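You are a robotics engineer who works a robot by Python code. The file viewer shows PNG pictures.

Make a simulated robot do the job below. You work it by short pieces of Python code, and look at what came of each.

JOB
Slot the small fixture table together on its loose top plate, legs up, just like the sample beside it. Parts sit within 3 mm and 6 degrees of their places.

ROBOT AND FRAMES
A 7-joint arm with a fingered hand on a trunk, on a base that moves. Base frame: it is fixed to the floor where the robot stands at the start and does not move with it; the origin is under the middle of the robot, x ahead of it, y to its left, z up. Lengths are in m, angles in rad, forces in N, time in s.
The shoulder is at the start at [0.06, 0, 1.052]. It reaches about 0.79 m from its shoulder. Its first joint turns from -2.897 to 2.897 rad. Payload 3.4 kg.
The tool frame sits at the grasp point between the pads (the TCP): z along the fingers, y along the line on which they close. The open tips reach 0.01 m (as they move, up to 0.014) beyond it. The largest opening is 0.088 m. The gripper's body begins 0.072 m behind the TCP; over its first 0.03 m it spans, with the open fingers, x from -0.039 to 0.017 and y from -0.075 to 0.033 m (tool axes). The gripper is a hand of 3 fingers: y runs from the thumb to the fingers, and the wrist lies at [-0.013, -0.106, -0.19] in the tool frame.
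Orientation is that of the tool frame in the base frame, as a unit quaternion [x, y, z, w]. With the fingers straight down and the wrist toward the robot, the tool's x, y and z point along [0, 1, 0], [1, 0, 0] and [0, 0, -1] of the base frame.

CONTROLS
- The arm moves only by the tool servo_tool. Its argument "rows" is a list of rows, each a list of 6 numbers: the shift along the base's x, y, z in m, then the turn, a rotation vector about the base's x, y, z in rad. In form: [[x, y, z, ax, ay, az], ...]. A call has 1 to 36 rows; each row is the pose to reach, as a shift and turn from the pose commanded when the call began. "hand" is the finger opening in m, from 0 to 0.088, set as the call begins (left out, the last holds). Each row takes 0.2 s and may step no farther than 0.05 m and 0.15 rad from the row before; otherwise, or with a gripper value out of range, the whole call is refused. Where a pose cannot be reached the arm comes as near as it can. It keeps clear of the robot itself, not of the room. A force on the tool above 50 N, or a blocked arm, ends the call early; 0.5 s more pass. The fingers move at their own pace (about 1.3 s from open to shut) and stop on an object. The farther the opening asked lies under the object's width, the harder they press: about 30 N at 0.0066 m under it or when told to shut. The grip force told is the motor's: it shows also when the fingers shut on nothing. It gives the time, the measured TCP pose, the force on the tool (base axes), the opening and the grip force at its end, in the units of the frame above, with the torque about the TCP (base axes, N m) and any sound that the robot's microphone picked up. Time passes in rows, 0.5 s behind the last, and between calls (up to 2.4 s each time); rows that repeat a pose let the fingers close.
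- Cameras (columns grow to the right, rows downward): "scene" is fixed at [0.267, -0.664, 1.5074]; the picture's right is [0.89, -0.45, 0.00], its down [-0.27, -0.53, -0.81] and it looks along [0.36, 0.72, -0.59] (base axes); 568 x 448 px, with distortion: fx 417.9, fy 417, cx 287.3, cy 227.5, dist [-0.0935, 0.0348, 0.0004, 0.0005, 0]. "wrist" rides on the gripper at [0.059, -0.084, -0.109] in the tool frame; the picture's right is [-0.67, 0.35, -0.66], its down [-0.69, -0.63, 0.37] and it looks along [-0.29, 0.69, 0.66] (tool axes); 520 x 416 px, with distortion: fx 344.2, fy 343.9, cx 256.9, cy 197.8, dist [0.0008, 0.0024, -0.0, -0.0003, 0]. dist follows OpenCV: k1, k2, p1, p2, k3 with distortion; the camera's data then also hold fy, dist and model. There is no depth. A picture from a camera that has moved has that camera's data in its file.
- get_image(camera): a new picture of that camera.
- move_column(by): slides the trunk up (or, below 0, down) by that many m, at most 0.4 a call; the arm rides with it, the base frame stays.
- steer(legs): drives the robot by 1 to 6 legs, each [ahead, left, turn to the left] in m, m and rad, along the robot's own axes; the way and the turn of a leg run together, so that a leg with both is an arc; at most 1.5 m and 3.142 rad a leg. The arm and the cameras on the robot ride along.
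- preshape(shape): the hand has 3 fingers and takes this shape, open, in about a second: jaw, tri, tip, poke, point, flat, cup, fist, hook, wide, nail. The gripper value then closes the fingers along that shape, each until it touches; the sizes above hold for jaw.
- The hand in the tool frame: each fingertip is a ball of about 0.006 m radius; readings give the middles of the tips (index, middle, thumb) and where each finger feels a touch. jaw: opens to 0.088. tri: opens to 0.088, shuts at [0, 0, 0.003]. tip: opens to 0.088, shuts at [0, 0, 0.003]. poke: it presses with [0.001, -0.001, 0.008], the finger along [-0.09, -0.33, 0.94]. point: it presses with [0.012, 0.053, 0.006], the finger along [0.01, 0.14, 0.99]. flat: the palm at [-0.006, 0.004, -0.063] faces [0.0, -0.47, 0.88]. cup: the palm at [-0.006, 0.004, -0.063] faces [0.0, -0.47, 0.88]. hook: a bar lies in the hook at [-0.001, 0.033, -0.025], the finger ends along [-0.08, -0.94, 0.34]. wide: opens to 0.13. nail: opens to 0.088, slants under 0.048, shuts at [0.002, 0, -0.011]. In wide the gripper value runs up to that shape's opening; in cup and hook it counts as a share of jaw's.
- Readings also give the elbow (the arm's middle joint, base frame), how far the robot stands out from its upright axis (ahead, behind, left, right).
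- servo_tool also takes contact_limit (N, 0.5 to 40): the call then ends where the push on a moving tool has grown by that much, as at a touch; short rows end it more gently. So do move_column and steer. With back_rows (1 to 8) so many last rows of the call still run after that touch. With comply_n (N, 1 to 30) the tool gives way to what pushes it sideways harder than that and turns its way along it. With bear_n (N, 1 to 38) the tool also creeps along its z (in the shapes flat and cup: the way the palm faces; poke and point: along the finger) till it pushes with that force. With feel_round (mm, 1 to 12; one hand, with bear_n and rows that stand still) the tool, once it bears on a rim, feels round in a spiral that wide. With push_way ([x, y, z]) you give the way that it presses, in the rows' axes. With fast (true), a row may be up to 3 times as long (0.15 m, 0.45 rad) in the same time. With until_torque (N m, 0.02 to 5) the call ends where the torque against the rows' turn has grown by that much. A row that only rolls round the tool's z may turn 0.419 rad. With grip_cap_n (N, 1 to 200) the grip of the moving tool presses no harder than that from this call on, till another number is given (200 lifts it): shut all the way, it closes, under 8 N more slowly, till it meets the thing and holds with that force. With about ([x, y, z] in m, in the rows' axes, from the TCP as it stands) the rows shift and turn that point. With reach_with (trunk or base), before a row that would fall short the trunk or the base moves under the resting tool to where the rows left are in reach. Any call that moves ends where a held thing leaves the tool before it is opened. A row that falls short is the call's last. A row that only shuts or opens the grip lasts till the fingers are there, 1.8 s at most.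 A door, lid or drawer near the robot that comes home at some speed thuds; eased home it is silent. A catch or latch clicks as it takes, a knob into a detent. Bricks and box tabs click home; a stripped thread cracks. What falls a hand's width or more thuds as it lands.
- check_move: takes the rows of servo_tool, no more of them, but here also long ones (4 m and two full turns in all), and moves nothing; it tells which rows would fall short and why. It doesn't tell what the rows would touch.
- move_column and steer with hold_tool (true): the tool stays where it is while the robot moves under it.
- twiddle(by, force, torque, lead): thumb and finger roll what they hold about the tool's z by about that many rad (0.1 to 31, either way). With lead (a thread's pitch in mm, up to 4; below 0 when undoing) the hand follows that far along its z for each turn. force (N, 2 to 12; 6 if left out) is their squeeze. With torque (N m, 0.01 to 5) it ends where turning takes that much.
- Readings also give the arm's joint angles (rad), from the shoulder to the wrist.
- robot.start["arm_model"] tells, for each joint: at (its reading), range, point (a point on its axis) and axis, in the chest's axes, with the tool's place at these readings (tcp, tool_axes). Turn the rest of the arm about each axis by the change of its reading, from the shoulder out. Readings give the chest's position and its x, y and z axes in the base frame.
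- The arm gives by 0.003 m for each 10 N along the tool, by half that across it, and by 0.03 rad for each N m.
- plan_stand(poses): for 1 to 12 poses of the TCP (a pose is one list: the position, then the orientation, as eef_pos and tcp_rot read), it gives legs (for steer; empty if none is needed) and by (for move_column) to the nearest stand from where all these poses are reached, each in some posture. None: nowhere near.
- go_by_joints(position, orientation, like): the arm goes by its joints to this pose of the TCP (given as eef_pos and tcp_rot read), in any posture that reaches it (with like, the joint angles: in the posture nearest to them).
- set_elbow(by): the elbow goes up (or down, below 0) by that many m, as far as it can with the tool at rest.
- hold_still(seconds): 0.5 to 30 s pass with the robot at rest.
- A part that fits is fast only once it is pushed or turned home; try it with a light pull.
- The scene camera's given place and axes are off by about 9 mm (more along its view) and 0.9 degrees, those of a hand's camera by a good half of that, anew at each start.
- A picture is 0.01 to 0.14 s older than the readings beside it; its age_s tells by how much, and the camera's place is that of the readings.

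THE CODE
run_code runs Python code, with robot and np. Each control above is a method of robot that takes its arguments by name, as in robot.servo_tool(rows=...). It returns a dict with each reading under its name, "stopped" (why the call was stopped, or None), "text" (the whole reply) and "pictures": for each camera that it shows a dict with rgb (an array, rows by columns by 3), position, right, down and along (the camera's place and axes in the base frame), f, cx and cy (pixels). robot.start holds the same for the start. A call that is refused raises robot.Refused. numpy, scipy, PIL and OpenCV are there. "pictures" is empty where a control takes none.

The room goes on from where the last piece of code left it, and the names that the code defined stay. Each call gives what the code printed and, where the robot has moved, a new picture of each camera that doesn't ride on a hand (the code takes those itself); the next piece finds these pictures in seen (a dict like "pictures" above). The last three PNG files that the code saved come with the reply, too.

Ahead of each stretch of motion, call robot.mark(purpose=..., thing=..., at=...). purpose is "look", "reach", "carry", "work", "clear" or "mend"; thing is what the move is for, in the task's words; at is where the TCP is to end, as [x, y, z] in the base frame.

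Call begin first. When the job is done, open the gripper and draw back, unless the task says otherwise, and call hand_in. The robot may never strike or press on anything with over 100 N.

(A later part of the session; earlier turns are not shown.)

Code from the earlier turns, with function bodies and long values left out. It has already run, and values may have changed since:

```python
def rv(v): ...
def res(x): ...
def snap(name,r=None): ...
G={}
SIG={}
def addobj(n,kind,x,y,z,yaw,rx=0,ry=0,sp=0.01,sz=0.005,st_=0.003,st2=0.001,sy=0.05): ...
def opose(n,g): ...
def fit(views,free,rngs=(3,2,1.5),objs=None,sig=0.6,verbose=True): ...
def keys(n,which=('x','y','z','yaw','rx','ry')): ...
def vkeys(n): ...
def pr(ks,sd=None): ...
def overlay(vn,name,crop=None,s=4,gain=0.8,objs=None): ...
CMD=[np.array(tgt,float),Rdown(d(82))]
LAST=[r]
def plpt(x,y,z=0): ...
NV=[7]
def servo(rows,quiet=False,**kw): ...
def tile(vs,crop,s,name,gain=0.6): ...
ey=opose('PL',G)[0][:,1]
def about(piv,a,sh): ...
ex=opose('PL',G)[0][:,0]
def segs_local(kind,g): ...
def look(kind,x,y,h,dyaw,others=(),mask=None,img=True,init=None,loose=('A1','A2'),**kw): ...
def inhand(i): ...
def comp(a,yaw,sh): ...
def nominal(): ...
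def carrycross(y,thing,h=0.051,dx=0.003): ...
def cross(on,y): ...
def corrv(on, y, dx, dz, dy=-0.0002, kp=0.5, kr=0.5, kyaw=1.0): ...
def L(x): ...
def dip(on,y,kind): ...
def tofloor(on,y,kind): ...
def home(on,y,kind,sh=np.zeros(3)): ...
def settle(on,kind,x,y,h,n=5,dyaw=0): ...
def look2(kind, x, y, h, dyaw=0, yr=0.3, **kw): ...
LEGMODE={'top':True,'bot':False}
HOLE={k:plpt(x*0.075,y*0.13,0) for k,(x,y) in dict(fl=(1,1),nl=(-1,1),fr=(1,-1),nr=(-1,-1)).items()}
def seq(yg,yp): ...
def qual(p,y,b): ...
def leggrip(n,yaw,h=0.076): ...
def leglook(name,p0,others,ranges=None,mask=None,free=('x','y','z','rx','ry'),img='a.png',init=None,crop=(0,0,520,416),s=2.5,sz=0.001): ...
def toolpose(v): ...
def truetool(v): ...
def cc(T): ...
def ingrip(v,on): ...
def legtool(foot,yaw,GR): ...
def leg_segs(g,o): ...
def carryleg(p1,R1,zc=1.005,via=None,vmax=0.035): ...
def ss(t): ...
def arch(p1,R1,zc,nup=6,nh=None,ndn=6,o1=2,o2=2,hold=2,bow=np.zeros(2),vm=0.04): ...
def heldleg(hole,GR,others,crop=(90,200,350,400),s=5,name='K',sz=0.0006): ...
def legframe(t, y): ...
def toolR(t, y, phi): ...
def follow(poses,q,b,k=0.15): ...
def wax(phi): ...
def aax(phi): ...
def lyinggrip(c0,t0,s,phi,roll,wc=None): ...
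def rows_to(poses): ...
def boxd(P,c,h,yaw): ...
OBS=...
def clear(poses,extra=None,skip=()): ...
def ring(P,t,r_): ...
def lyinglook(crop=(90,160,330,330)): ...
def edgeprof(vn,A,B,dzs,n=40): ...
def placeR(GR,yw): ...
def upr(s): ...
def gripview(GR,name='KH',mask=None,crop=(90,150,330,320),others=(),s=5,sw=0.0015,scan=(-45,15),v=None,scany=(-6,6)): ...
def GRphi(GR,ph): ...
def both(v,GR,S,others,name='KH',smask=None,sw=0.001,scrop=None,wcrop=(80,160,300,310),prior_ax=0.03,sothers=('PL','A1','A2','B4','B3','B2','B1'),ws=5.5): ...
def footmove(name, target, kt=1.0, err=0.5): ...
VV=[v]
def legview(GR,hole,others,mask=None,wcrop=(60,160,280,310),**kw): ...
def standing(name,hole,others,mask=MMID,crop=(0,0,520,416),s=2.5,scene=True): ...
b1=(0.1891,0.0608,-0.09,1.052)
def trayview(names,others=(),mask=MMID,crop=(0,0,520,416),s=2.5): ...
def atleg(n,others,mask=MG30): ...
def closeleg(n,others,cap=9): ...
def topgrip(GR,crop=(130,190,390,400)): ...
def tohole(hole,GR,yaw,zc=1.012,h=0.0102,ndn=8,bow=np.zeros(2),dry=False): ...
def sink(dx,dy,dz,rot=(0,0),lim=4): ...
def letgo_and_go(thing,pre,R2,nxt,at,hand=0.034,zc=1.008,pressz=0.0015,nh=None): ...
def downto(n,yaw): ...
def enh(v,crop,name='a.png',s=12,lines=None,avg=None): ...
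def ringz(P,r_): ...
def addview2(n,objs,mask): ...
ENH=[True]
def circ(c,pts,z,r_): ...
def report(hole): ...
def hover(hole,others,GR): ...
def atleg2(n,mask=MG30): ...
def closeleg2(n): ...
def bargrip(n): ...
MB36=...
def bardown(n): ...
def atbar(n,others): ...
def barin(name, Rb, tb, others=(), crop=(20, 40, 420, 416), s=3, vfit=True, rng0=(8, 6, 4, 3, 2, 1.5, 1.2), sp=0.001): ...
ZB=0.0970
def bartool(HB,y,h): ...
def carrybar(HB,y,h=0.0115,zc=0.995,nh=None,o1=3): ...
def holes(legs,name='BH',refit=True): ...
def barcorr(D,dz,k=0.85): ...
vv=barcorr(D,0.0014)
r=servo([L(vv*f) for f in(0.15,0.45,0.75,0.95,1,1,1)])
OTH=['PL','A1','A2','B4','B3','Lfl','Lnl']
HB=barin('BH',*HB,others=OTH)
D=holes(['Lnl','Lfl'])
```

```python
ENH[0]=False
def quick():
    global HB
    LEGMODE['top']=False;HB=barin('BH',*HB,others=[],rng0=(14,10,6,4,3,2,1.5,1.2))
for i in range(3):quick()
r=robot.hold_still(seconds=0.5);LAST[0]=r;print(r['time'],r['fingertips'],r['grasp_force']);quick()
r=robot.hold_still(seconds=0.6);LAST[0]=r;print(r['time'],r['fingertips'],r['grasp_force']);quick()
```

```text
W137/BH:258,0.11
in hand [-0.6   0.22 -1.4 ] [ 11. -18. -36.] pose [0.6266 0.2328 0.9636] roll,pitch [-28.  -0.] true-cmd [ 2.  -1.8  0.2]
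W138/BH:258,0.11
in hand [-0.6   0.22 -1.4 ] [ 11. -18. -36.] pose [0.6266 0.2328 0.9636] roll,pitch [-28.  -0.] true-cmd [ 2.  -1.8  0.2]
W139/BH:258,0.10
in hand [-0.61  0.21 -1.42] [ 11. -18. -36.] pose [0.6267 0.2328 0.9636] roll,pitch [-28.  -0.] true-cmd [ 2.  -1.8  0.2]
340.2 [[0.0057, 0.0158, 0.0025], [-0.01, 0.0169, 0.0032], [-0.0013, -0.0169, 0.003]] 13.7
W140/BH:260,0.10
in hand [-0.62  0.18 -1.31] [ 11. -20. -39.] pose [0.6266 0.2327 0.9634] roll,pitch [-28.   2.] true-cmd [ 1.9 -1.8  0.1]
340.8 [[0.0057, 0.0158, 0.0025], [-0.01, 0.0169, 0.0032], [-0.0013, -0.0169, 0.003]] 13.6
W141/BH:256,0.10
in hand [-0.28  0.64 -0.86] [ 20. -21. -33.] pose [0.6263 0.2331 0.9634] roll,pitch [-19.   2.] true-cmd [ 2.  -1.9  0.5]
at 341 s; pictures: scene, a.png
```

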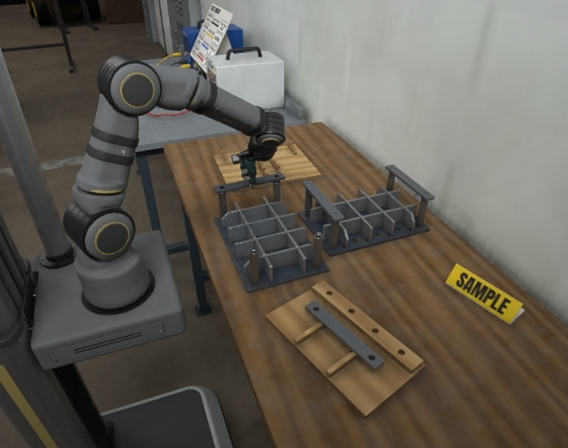

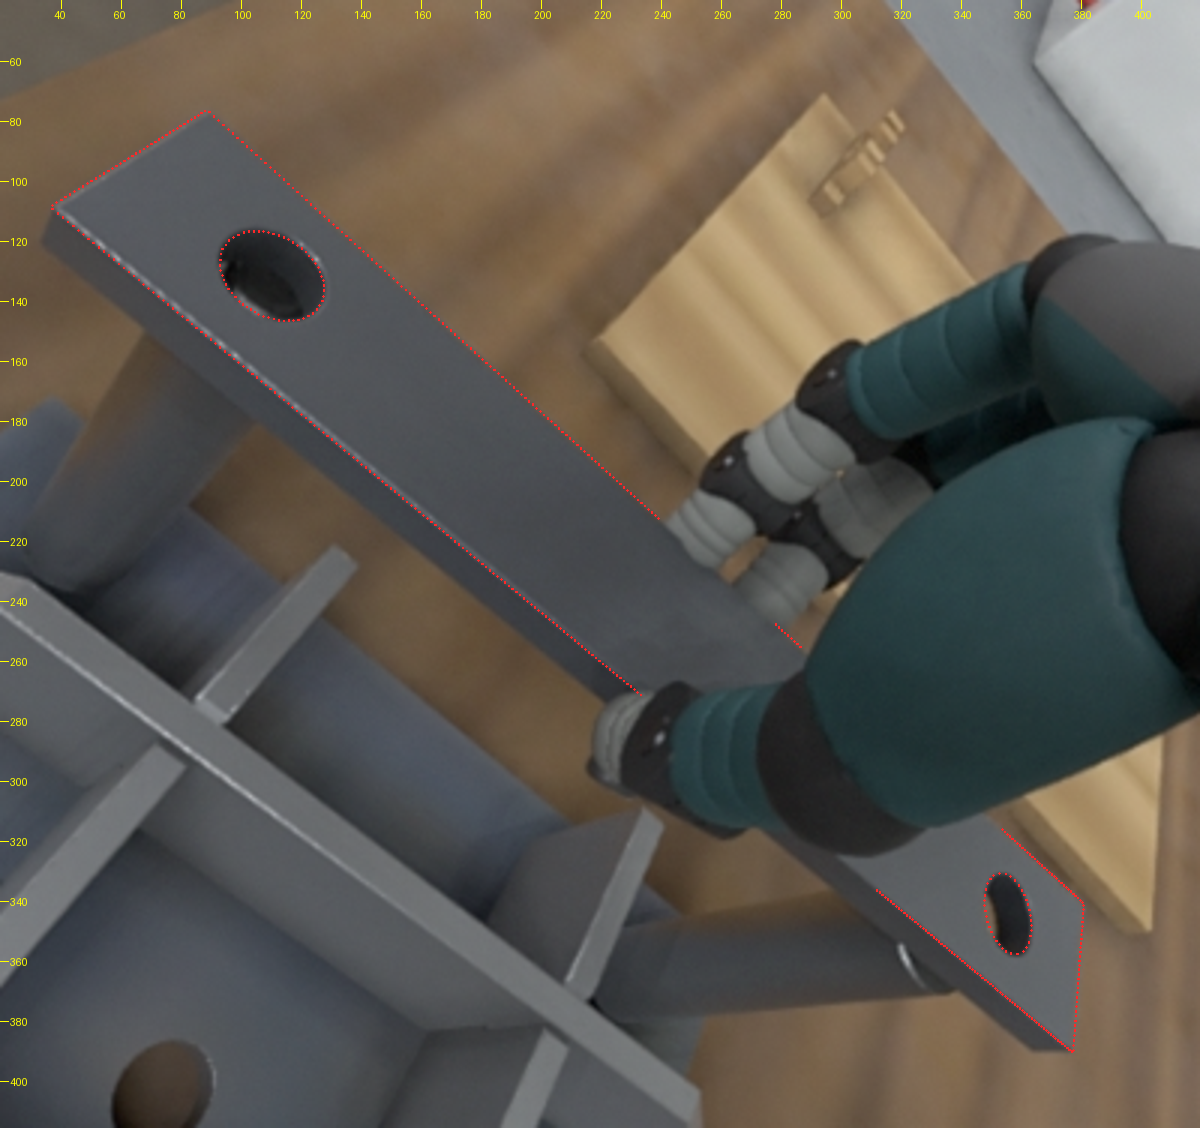

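```python
ENH[0]=True
vv=np.r_[-0.0003,0.0009,0,barcorr(D,0)[3:]*0.95];print(np.round(vv*1e3,1))
r=servo([L(vv*ss(i/8)) for i in range(1,9)]+[L(vv)])
def barlook(OTH,legs):
    global HB
    LEGMODE['top']=False;HB=barin('BH',*HB,others=OTH,rng0=(14,10,6,4,3,2,1.5,1.2));D=holes(legs);overlay(VV[0],'a.png',(20,60,400,416),3.2);return D
D=barlook(OTH,['Lnl','Lfl'])
```

```text
[ -0.3   0.9   0.   -0.1  -1.1 -42.9]
stop:  | t 342.8 pos [0.6232, 0.2338, 0.9627] err mm [-0.5 -1.5  0.7] mrad [ 1.6  5.7 -0.9] F [-0.6, -0.7, -2.7] T [0.0, 0.0, -0.01] open 0.0194 grip 13.8
{'touch': [[0.0063, 0.0131, 0.0033], [-0.0098, 0.0131, 0.0028], [0.0003, -0.0136, 0.0036]]}
W142/PL:109,0.20 W142/A1:97,0.13 W142/A2:173,0.16 W142/B4:266,0.24 W142/Lfl:48,0.25 W142/Lnl:55,0.34
W142/BH:259,0.10
in hand [ 0.05  0.28 -0.95] [12. -7.  6.] pose [0.6244 0.2344 0.9642] roll,pitch [-25. -12.] true-cmd [ 0.7 -1.2  1.2]
W142/Lfl:48,0.28 W142/Lnl:65,0.39
Lnl leg off [0.09 0.4  0.  ] hole-spigot top [-1.01  1.26  2.92]
Lfl leg off [ 0.06 -0.04  0.  ] hole-spigot top [-1.58 -3.74  1.08]
at 343 s; pictures: scene, a.png
```

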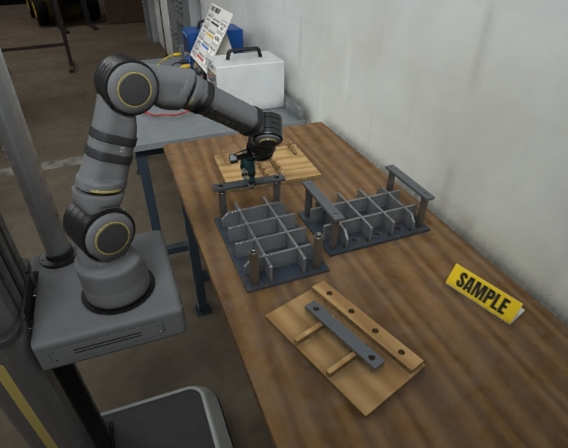

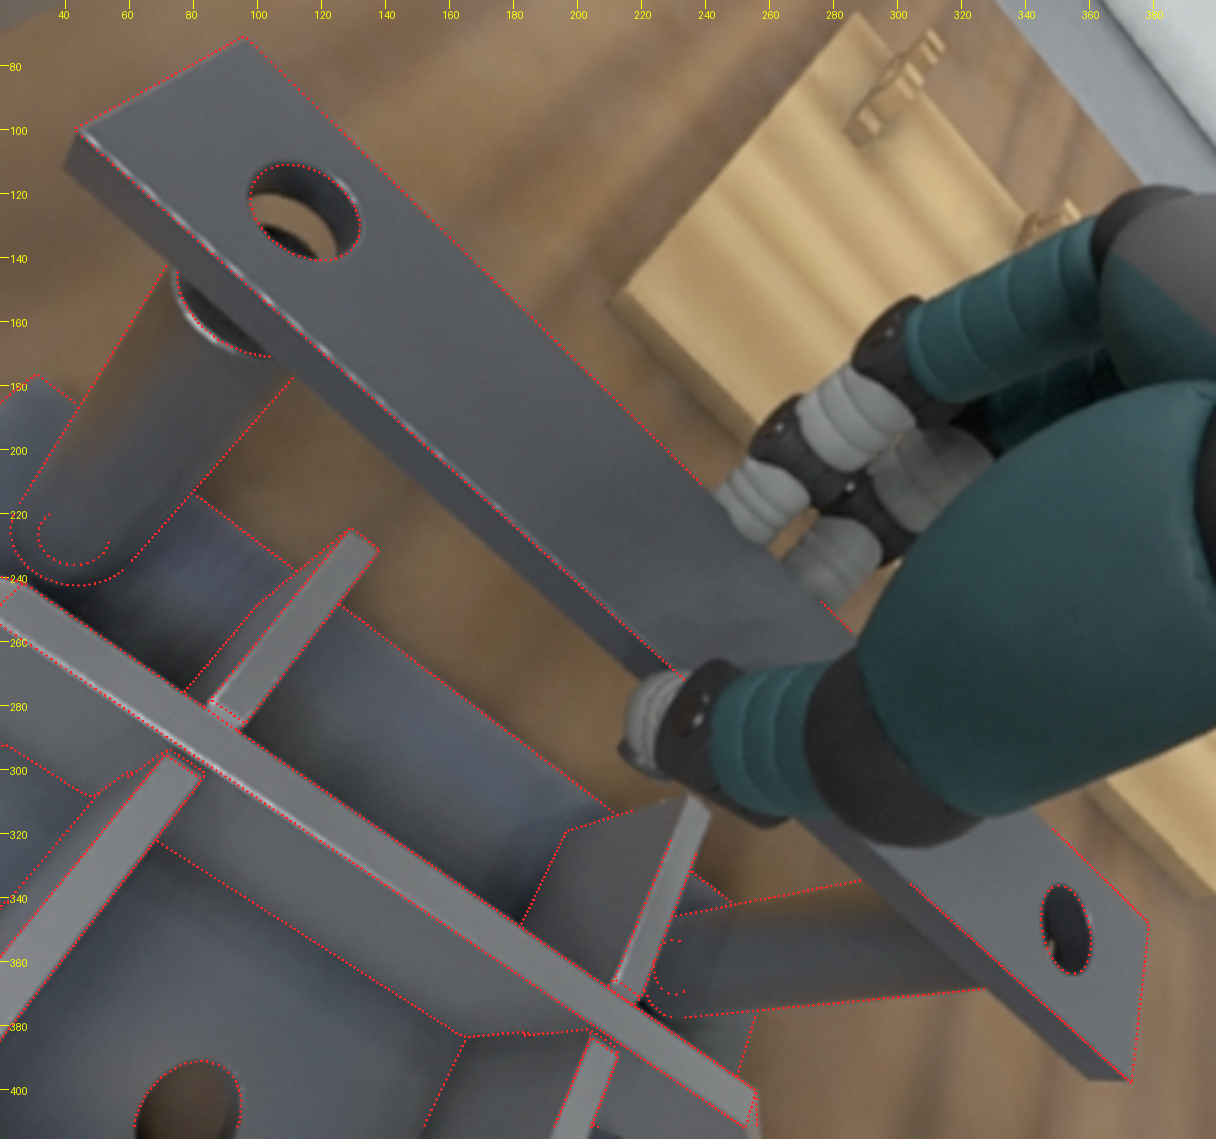

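```python
a=barcorr(D,0)[3:];vv=np.r_[0.0009,0.0007,0.0002,a];print(np.round(vv*1e3,1))
r=servo([L(vv*ss(i/8)) for i in range(1,9)]+[L(vv)],grip_cap_n=9)
D=barlook(OTH,['Lnl','Lfl'])
```

```text
[  0.9   0.7   0.2  -1.1 -12.2  33.5]
stop:  | t 344.6 pos [0.6257, 0.2342, 0.9627] err mm [ 1.1 -1.8  0.5] mrad [ 4.   5.4 -2.6] F [-0.2, 1.0, -3.1] T [0.03, -0.01, 0.03] open 0.0197 grip 8.6
{'touch': [[0.007, 0.0128, 0.0035], [-0.0106, 0.0123, 0.0024], [0.0006, -0.0128, 0.003]]}
W143/PL:106,0.18 W143/A1:101,0.13 W143/A2:168,0.19 W143/B4:261,0.20 W143/Lfl:49,0.25 W143/Lnl:47,0.51
W143/BH:266,0.10
in hand [ 0.34 -0.08 -0.62] [  5. -27.   8.] pose [0.6259 0.2353 0.9632] roll,pitch [-31.  18.] true-cmd [ 1.6 -0.6  0.4]
W143/Lfl:51,0.22 W143/Lnl:54,0.46
Lnl leg off [0.15 0.11 0.  ] hole-spigot top [ 0.4   0.5  -0.35]
Lfl leg off [-0.01 -0.04  0.  ] hole-spigot top [ 0.39 -0.74  2.3 ]
at 345 s; pictures: scene, a.png
```

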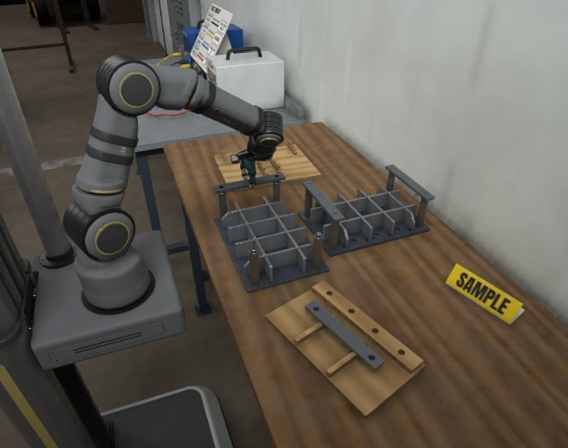

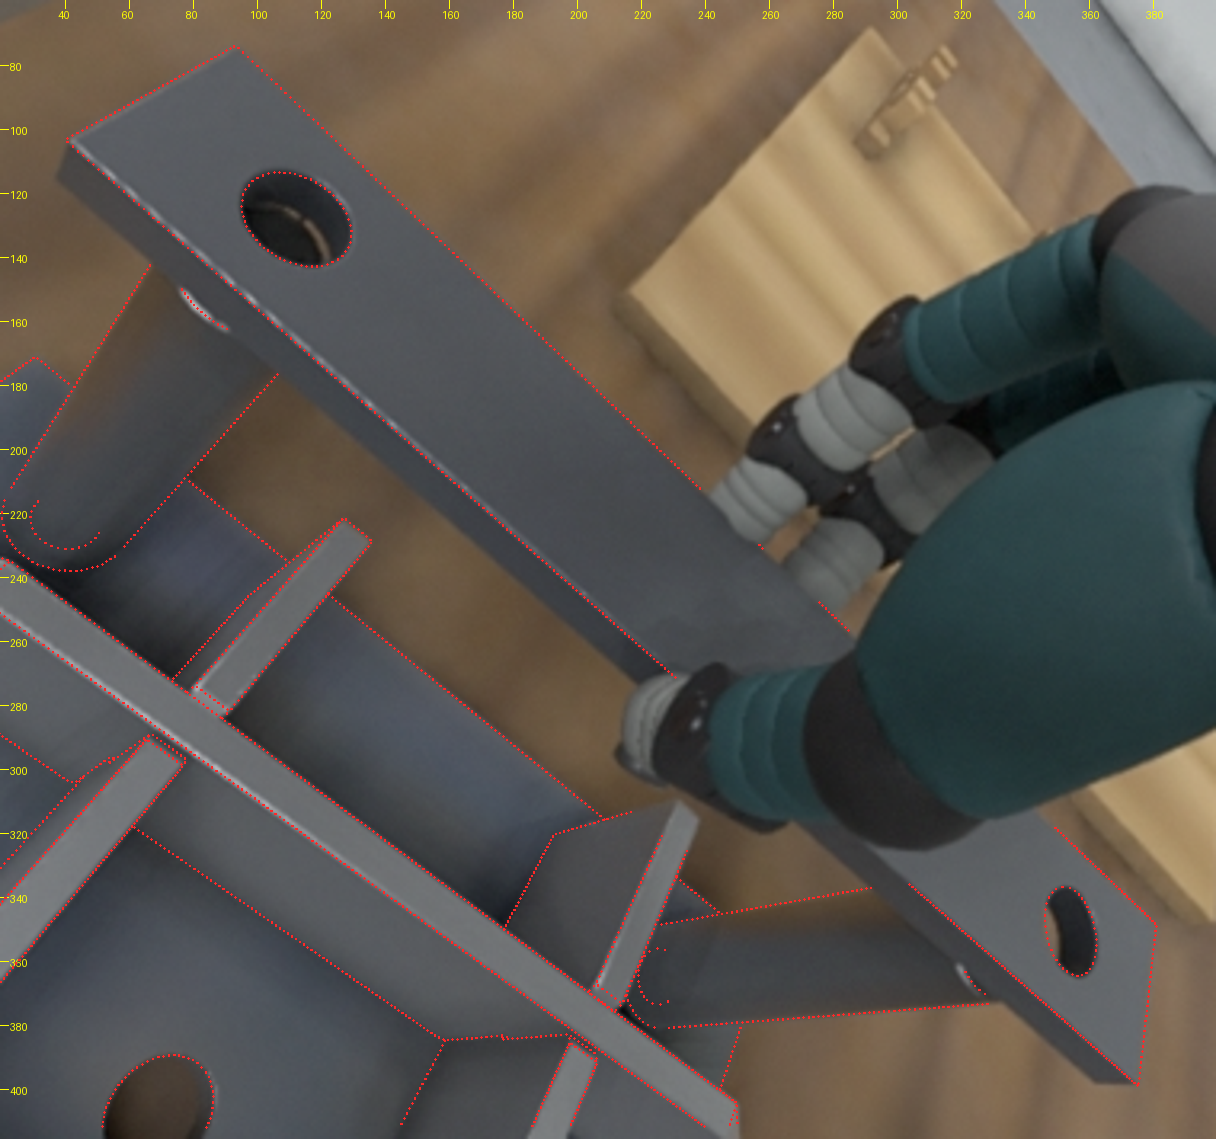

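```python
zs=(0.4,1.0,1.7,2.5,3.4,4.4,5.6,6.9,8.2,9.3,9.3)
rows=[L(np.r_[-0.0002*min(1,i/3),0,-z*1e-3,ey*0.012*ss((z-2)/5)+ex*(-0.015)*ss((z-2)/5)]) for i,z in enumerate(zs)]
r=servo(rows,contact_limit=5)
D=barlook(OTH,['Lnl','Lfl'])
```

```text
stop:  | t 347.0 pos [0.626, 0.2339, 0.9549] err mm [ 1.6 -2.1  2. ] mrad [ 6.  -5.5  5.4] F [0.8, -0.1, 1.0] T [-0.06, 0.0, -0.01] open 0.0194 grip 8.8
{'touch': [[0.0062, 0.0131, 0.0028], [-0.0102, 0.0131, 0.0035], [0.0002, -0.013, 0.0033]]}
W144/PL:118,0.26 W144/A1:92,0.15 W144/A2:173,0.21 W144/B4:274,0.28 W144/Lfl:46,0.22 W144/Lnl:49,0.36
W144/BH:264,0.12
in hand [-0.12  0.38 -1.18] [35. -9.  9.] pose [0.626  0.2353 0.9566] roll,pitch [ 6. -2.] true-cmd [ 1.4 -1.   2.5]
W144/Lfl:45,0.16 W144/Lnl:49,0.38
Lnl leg off [ 0.16 -0.03  0.  ] hole-spigot top [ 0.23 -0.24 -5.51]
Lfl leg off [0.05 0.03 0.  ] hole-spigot top [ 0.33 -0.45 -5.74]
at 347 s; pictures: scene, a.png
```

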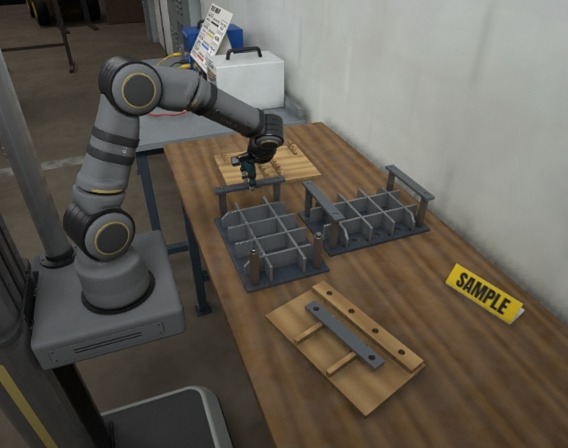

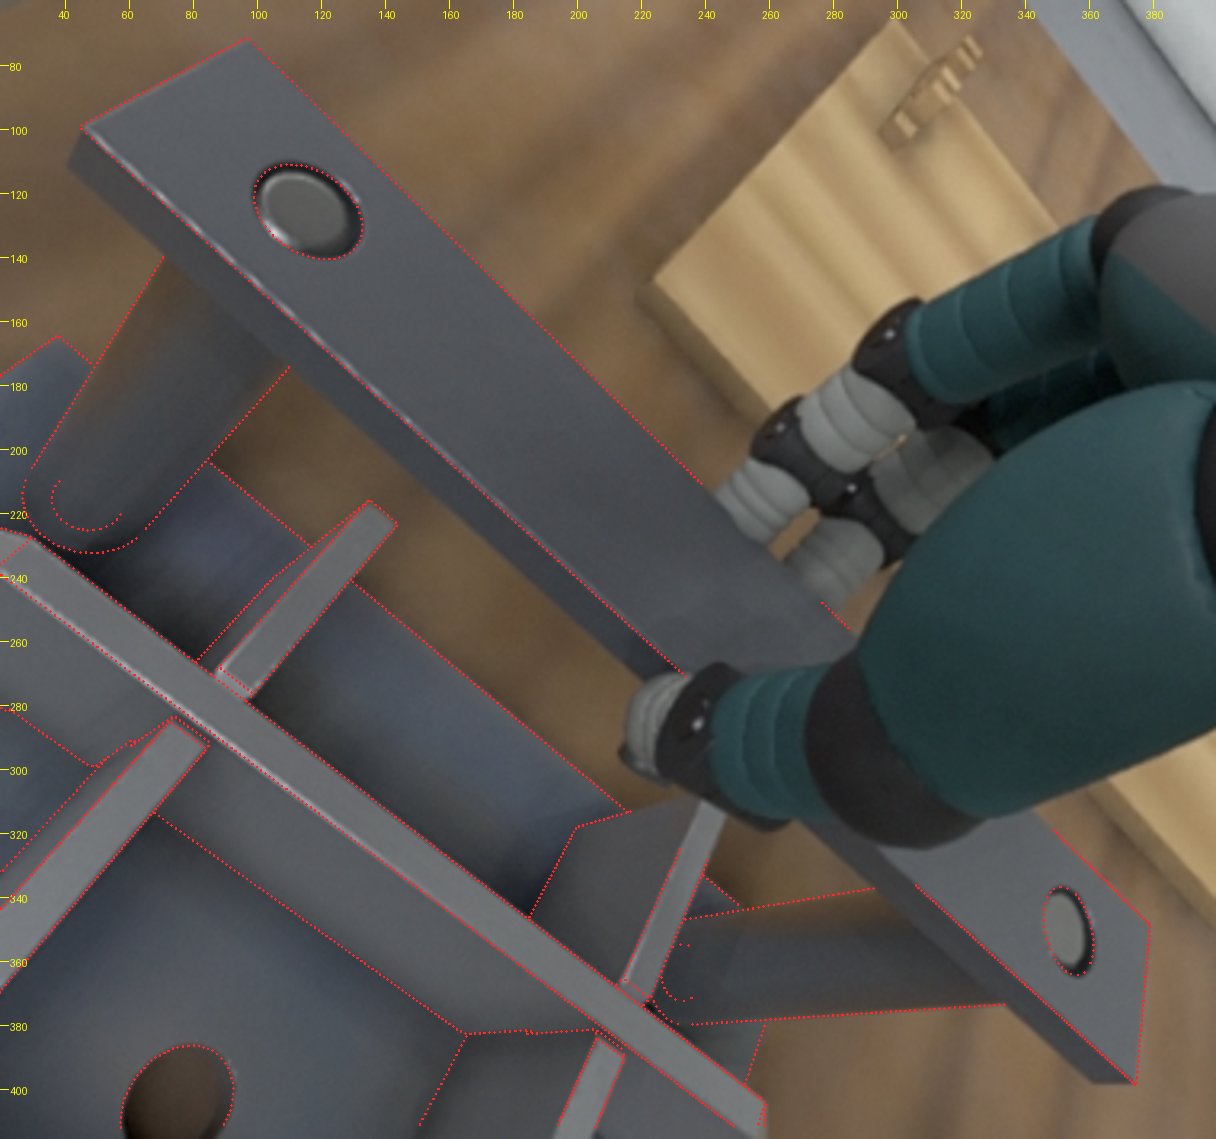

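```python
OBS['barL']=(plpt(0,0.13,0.094),np.array([0.095,0.013,0.004]),G['PL.yaw'])
pb,Rb_=bargrip('F2');print(pb)
r=letgo_and_go('flat bar',pb+[0,0,0.04],Rb_,'flat bar',pb,hand=0.037,zc=1.0,pressz=0.001)
if r:
    v='W%d'%NV[0];NV[0]+=1;snap(v,r);addview2(v,['F2'],MB36);VV[0]=v
    for k in vkeys(v)[3:]:SIG[k]=(0,0.002)
    fit([v],vkeys(v),rngs=(8,6,4,3,2,1.5,1.2));pr(vkeys(v));overlay(v,'a.png',(0,0,520,416),2.5);print('true-cmd',np.round((truetool(v)[0]-CMD[0])*1e3,1))
```

```text
[ 0.60987281 -0.23853115  0.88205937]
stop:  | t 347.5 pos [0.6259, 0.2341, 0.9545] err mm [ 1.5 -1.9  2.6] mrad [ 6.1 -3.5  5.5] F [-0.7, -1.4, 2.5] T [-0.05, 0.02, -0.02] open 0.0194 grip 8.8
{'touch': [[0.0043, 0.0135, 0.0032], [-0.0106, 0.0132, 0.0033], [-0.0002, -0.0126, 0.0028]]}
stop:  | t 349.2 pos [0.6251, 0.2347, 0.9892] err mm [ 0.7 -1.3  1.3] mrad [2.5 6.7 3.6] F [0.3, -0.4, 0.3] T [0.0, -0.04, 0.0] open 0.0356 grip 0.1
20 {'barL': (23.2, 0, 1)}
every row is in reach
fingertips at the last pose, as now bent (base frame): [[0.633, -0.229, 0.92],
stop:  | t 354.0 pos [0.6108, -0.2416, 0.9195] err mm [ 0.9 -3.1 -2.6] mrad [ 7.  -4.9  0.1] F [-0.4, 0.7, -0.2] T [0.01, -0.03, 0.01] open 0.0356 grip 0.1
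[0.319, 0.562, -0.621, 1.747, 1.206, 0.998, -1.857]
W145/F2:258,0.19
vW145.0=-0.78, vW145.1=0.02, vW145.2=1.58, vW145.3=0.22, vW145.4=0.86, vW145.5=1.04
true-cmd [ 1.4 -2.2 -3.6]
at 354 s; pictures: scene, a.png
```

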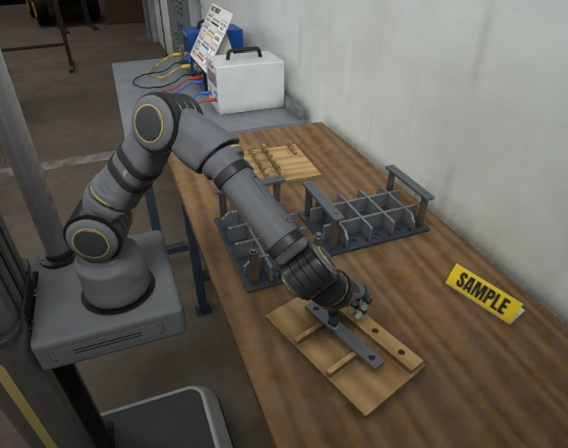

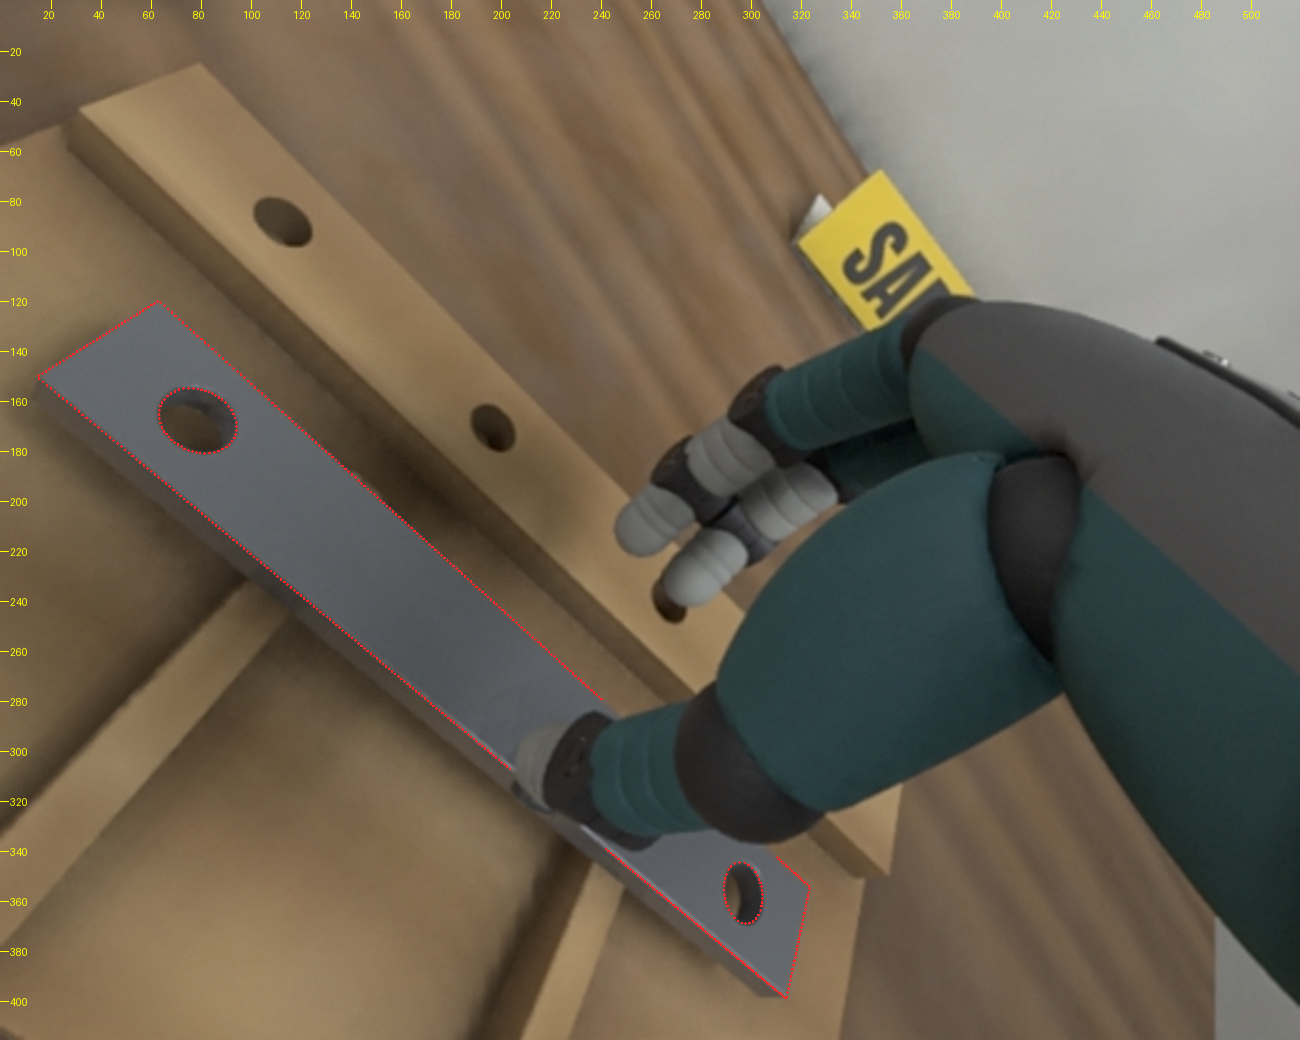

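```python
r=bardown('F2');T=atbar('F2',[])
zt=-(T[0,2]+T[1,2]+2*T[2,2])/4;xo=(T[0,0]+T[1,0]+2*T[2,0])/4;print(zt,xo)
if 0.0028<zt<0.0053 and abs(xo)<0.0025:
    r=servo([[0]*6]*2,hand=0.0,grip_cap_n=10);print(r['fingertips'])
    pt,Rt=truetool(VV[0]);R_,t_=opose('F2',G);HB=(Rt.T@R_,Rt.T@(t_-pt))
    robot.mark(purpose='carry',thing='flat bar',at=list(map(float,plpt(0,-0.13,0.096))))
    r=servo([[0,0,z,0,0,0] for z in(0.0005,0.002,0.006,0.009,0.010)])
    HB=barin('BH',*HB,others=[])
```

```text
stop:  | t 355.8 pos [0.6103, -0.2398, 0.8818] err mm [ 0.7 -1.3  0.5] mrad [ 7.  -4.9  0.1] F [0.1, 0.2, -0.2] T [0.0, 0.02, 0.01] open 0.0356 grip 0.0
W146/F2:281,0.16
tips in bar frame [[5.0, -25.3, -5.0], [-8.8, -25.3, -5.0], [-0.1, 22.7, -5.8]] true-cmd [ 1.8 -0.7 -1. ]
0.0054038180813189285 -0.0009867483648564178
at 356 s; pictures: scene, a.png
```

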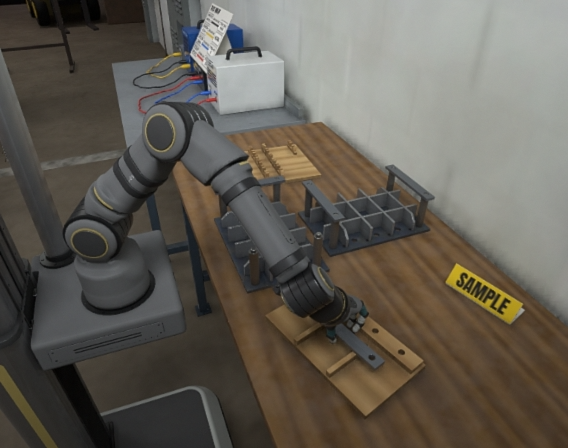

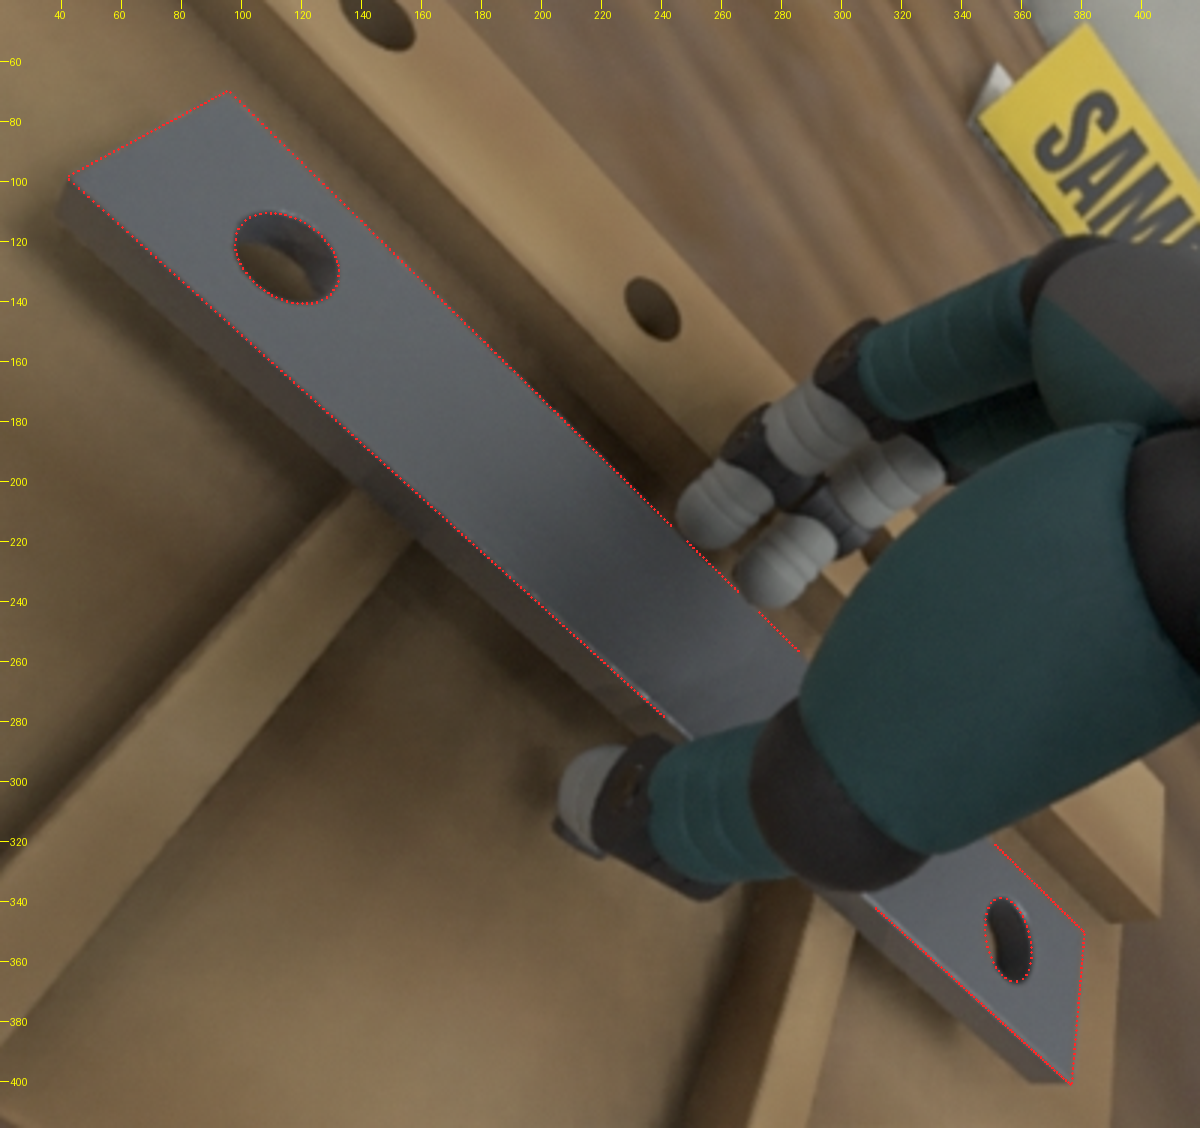

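```python
pt,Rt=truetool(VV[0]);R_,t_=opose('F2',G);HB=(Rt.T@R_,Rt.T@(t_-pt)+[0,0,0.0008])
r=servo([[-0.0003,0,0.0007,0,0,0]]*3,hand=0.0,grip_cap_n=10);print(r['fingertips'])
robot.mark(purpose='carry',thing='flat bar',at=list(map(float,plpt(0,-0.13,0.096))))
r=servo([[0,0,z,0,0,0] for z in(0.0005,0.002,0.006,0.009,0.010)])
HB=barin('BH',*HB,others=[])
```

```text
stop:  | t 357.3 pos [0.6106, -0.2397, 0.8816] err mm [ 1.3 -1.2 -0.4] mrad [ 7.  -4.9  0.1] F [-0.65, 0.33, -0.2] T [0.0, -0.03, 0.01] open 0.0199 grip 10.1
{'touch': [[0.0045, 0.0123, 0.003], [-0.0098, 0.0115, 0.0025], [-0.0007, -0.0138, 0.003]]}
[[0.0045, 0.0164, 0.0034], [-0.0092, 0.0159, 0.0033], [0.0002, -0.0183, 0.0038]]
stop:  | t 358.8 pos [0.6111, -0.2397, 0.8939] err mm [ 1.8 -1.2  1.9] mrad [ 7.  -4.9  0.1] F [-0.2, 1.2, -2.4] T [0.01, 0.0, -0.03] open 0.0193 grip 9.2
{'touch': [[0.0049, 0.0121, 0.0022], [-0.0088, 0.0129, 0.0023], [0.0001, -0.0145, 0.0027]]}
W147/BH:270,0.10
in hand [-0.28 -0.21 -2.15] [ 28. -26.   8.] pose [ 0.6111 -0.2403  0.895 ] roll,pitch [-1. 21.] true-cmd [ 2.  -1.4  0.9]
at 359 s; pictures: scene, a.png
```

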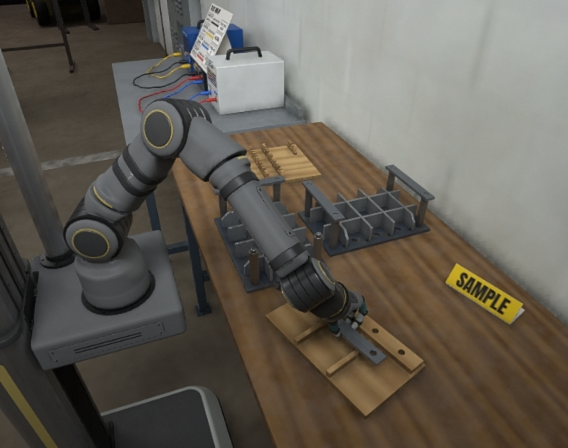

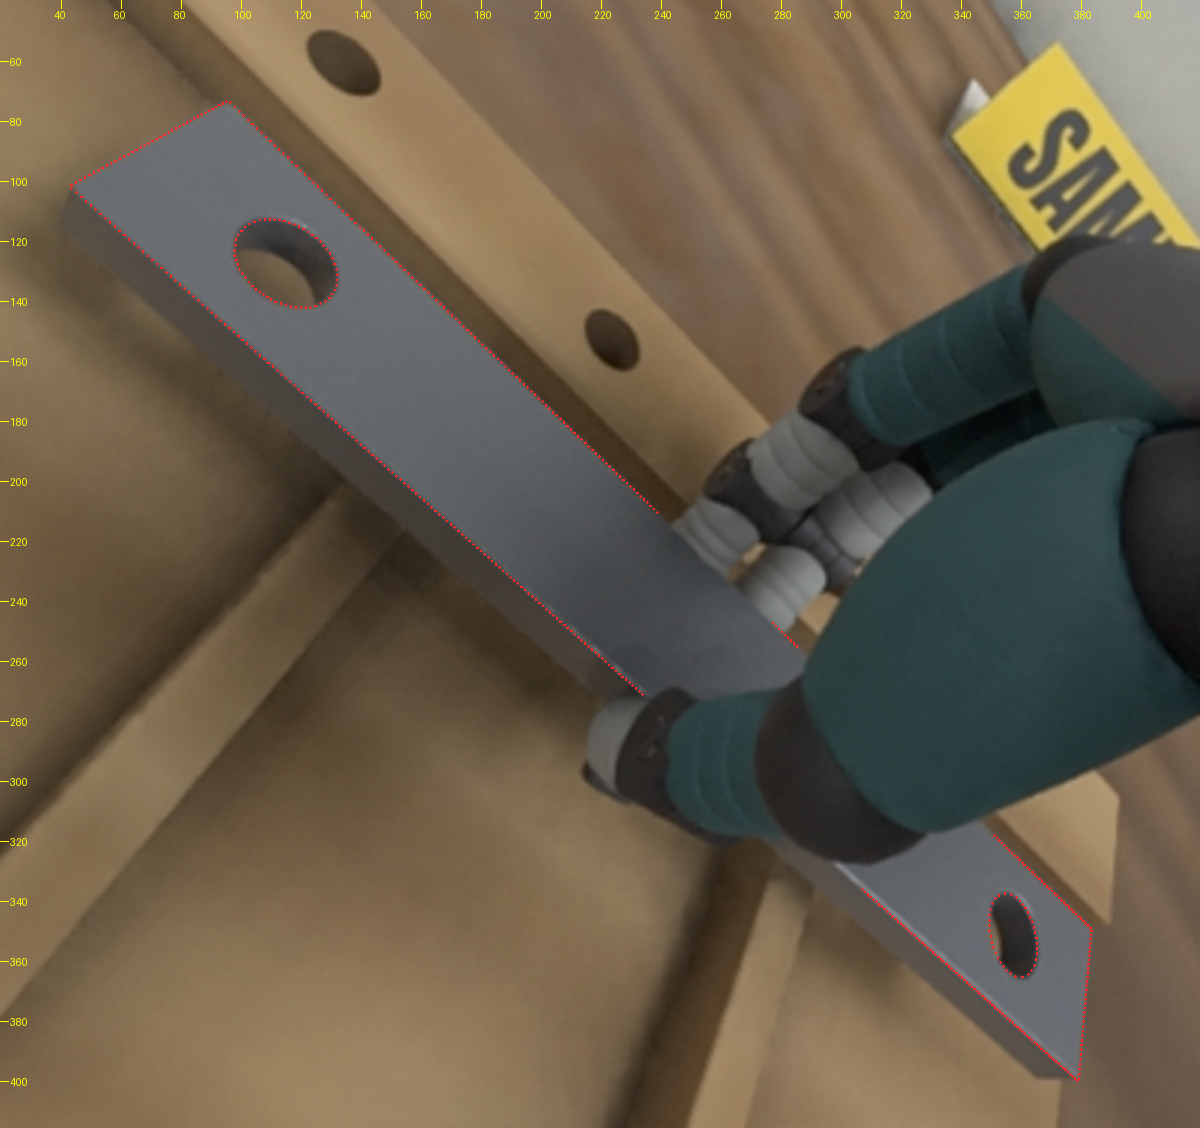

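```python
_bt=bartool
def bartool(HB,y,h):
    p,R=_bt(HB,y,h);return p-[0.0013,0,0],R
r=carrybar(HB,-0.13,nh=18,zc=0.992,o1=3)
OTH=['PL','A1','A2','B1','B2','Lfr','Lnr']
if r:D=barlook(OTH,['Lnr','Lfr'])
```

```text
29 {'table': (31.6, 0, 0), 'Lfr': (25.9, 21, 23), 'Lnr': (25.9, 21, 55)} [0.001 0.019 0.021 0.002 0.001 0.112]
0.0 0.52 [0.21, 0.36, -0.22, 1.76, 0.68, 1.42, -2.24]
every row is in reach
fingertips at the last pose, as now be
stop:  | t 364.6 pos [0.6002, -0.0246, 0.9659] err mm [ 0.  -1.6  0.9] mrad [ 9.3  5.3 -0.5] F [0.24, 0.01, -2.76] T [0.01, -0.03, 0.0] open 0.0193 grip 9.8
{'touch': [[0.0049, 0.0123, 0.0029], [-0.0093, 0.0125, 0.003], [-0.0003, -0.0143, 0.0033]]}
W148/PL:194,0.15 W148/A1:80,0.19 W148/A2:230,0.31 W148/B1:59,0.58 W148/B2:91,0.36 W148/Lfr:59,0.29 W148/Lnr:61,0.14
W148/BH:267,0.11
in hand [-0.44 -0.35 -2.15] [ 30. -19.   2.] pose [ 0.6025 -0.0232  0.9679] roll,pitch [ -6. -13.] true-cmd [1.8 0.3 0.8]
W148/Lfr:65,0.24 W148/Lnr:73,0.21
Lnr leg off [0.03 0.22 0.  ] hole-spigot top [ 0.52 -0.6   6.76]
Lfr leg off [ 0.02 -0.13  0.  ] hole-spigot top [0.6  0.72 4.79]
at 365 s; pictures: scene, a.png
```

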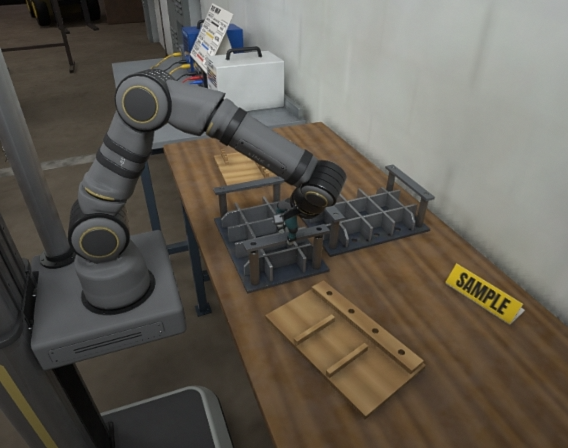

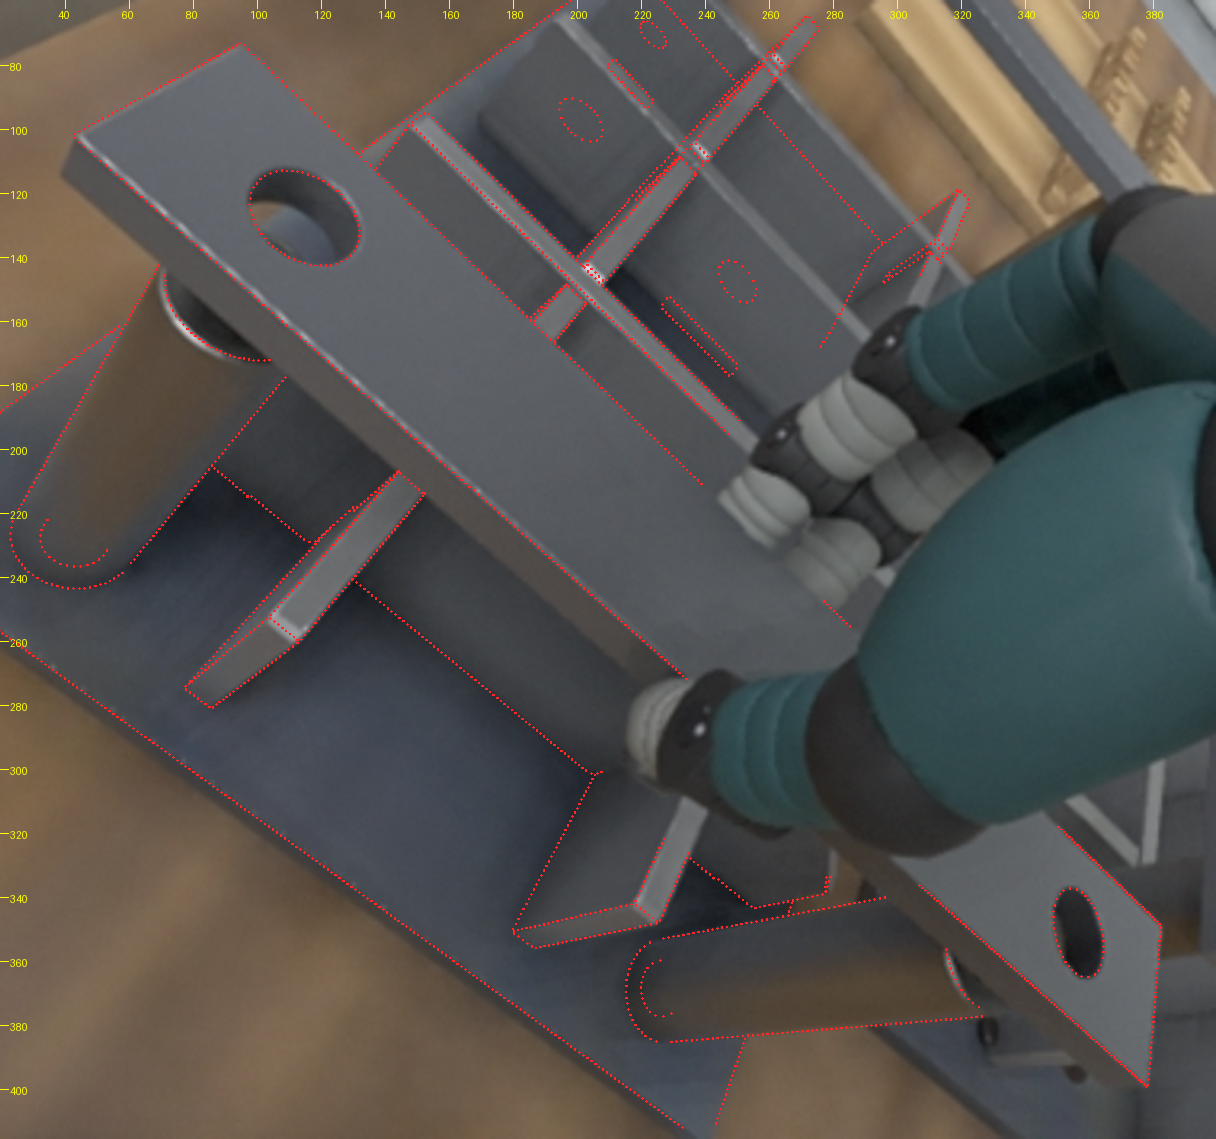

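```python
OTH=['PL','A1','A2','B1','B2','B3','B4','Lfr','Lnr']
vv=np.r_[-0.0004,-0.0002,-0.0043,np.array([0,0,-0.006])-ey*0.008]
r=servo([L(vv*ss(i/6)) for i in range(1,7)]+[L(vv)])
D=barlook(OTH,['Lnr','Lfr'])
```

```text
stop:  | t 366.1 pos [0.6005, -0.0248, 0.9596] err mm [ 0.7 -1.6 -1.1] mrad [3.7 5.5 5.5] F [-0.1, -1.2, -1.8] T [-0.02, -0.01, -0.04] open 0.0191 grip 9.8
{'touch': [[0.0042, 0.012, 0.0032], [-0.0087, 0.0117, 0.0029], [-0.0008, -0.0135, 0.0033]]}
W149/PL:182,0.12 W149/A1:72,0.24 W149/A2:194,0.20 W149/B1:54,0.59 W149/B2:94,0.25 W149/B3:127,0.32 W149/B4:99,0.27 W149/Lfr:59,0.30 W149/Lnr:50,0.21
W149/BH:266,0.12
in hand [-0.78 -0.32 -2.2 ] [ 30. -22. -24.] pose [ 0.6037 -0.0249  0.9638] roll,pitch [-1. -4.] true-cmd [ 3.1 -1.2  0.9]
W149/Lfr:61,0.27 W149/Lnr:51,0.23
Lnr leg off [0.08 0.1  0.  ] hole-spigot top [ 1.61 -4.18  1.9 ]
Lfr leg off [ 0.03 -0.23  0.  ] hole-spigot top [2.03 1.13 1.38]
at 366 s; pictures: scene, a.png
```

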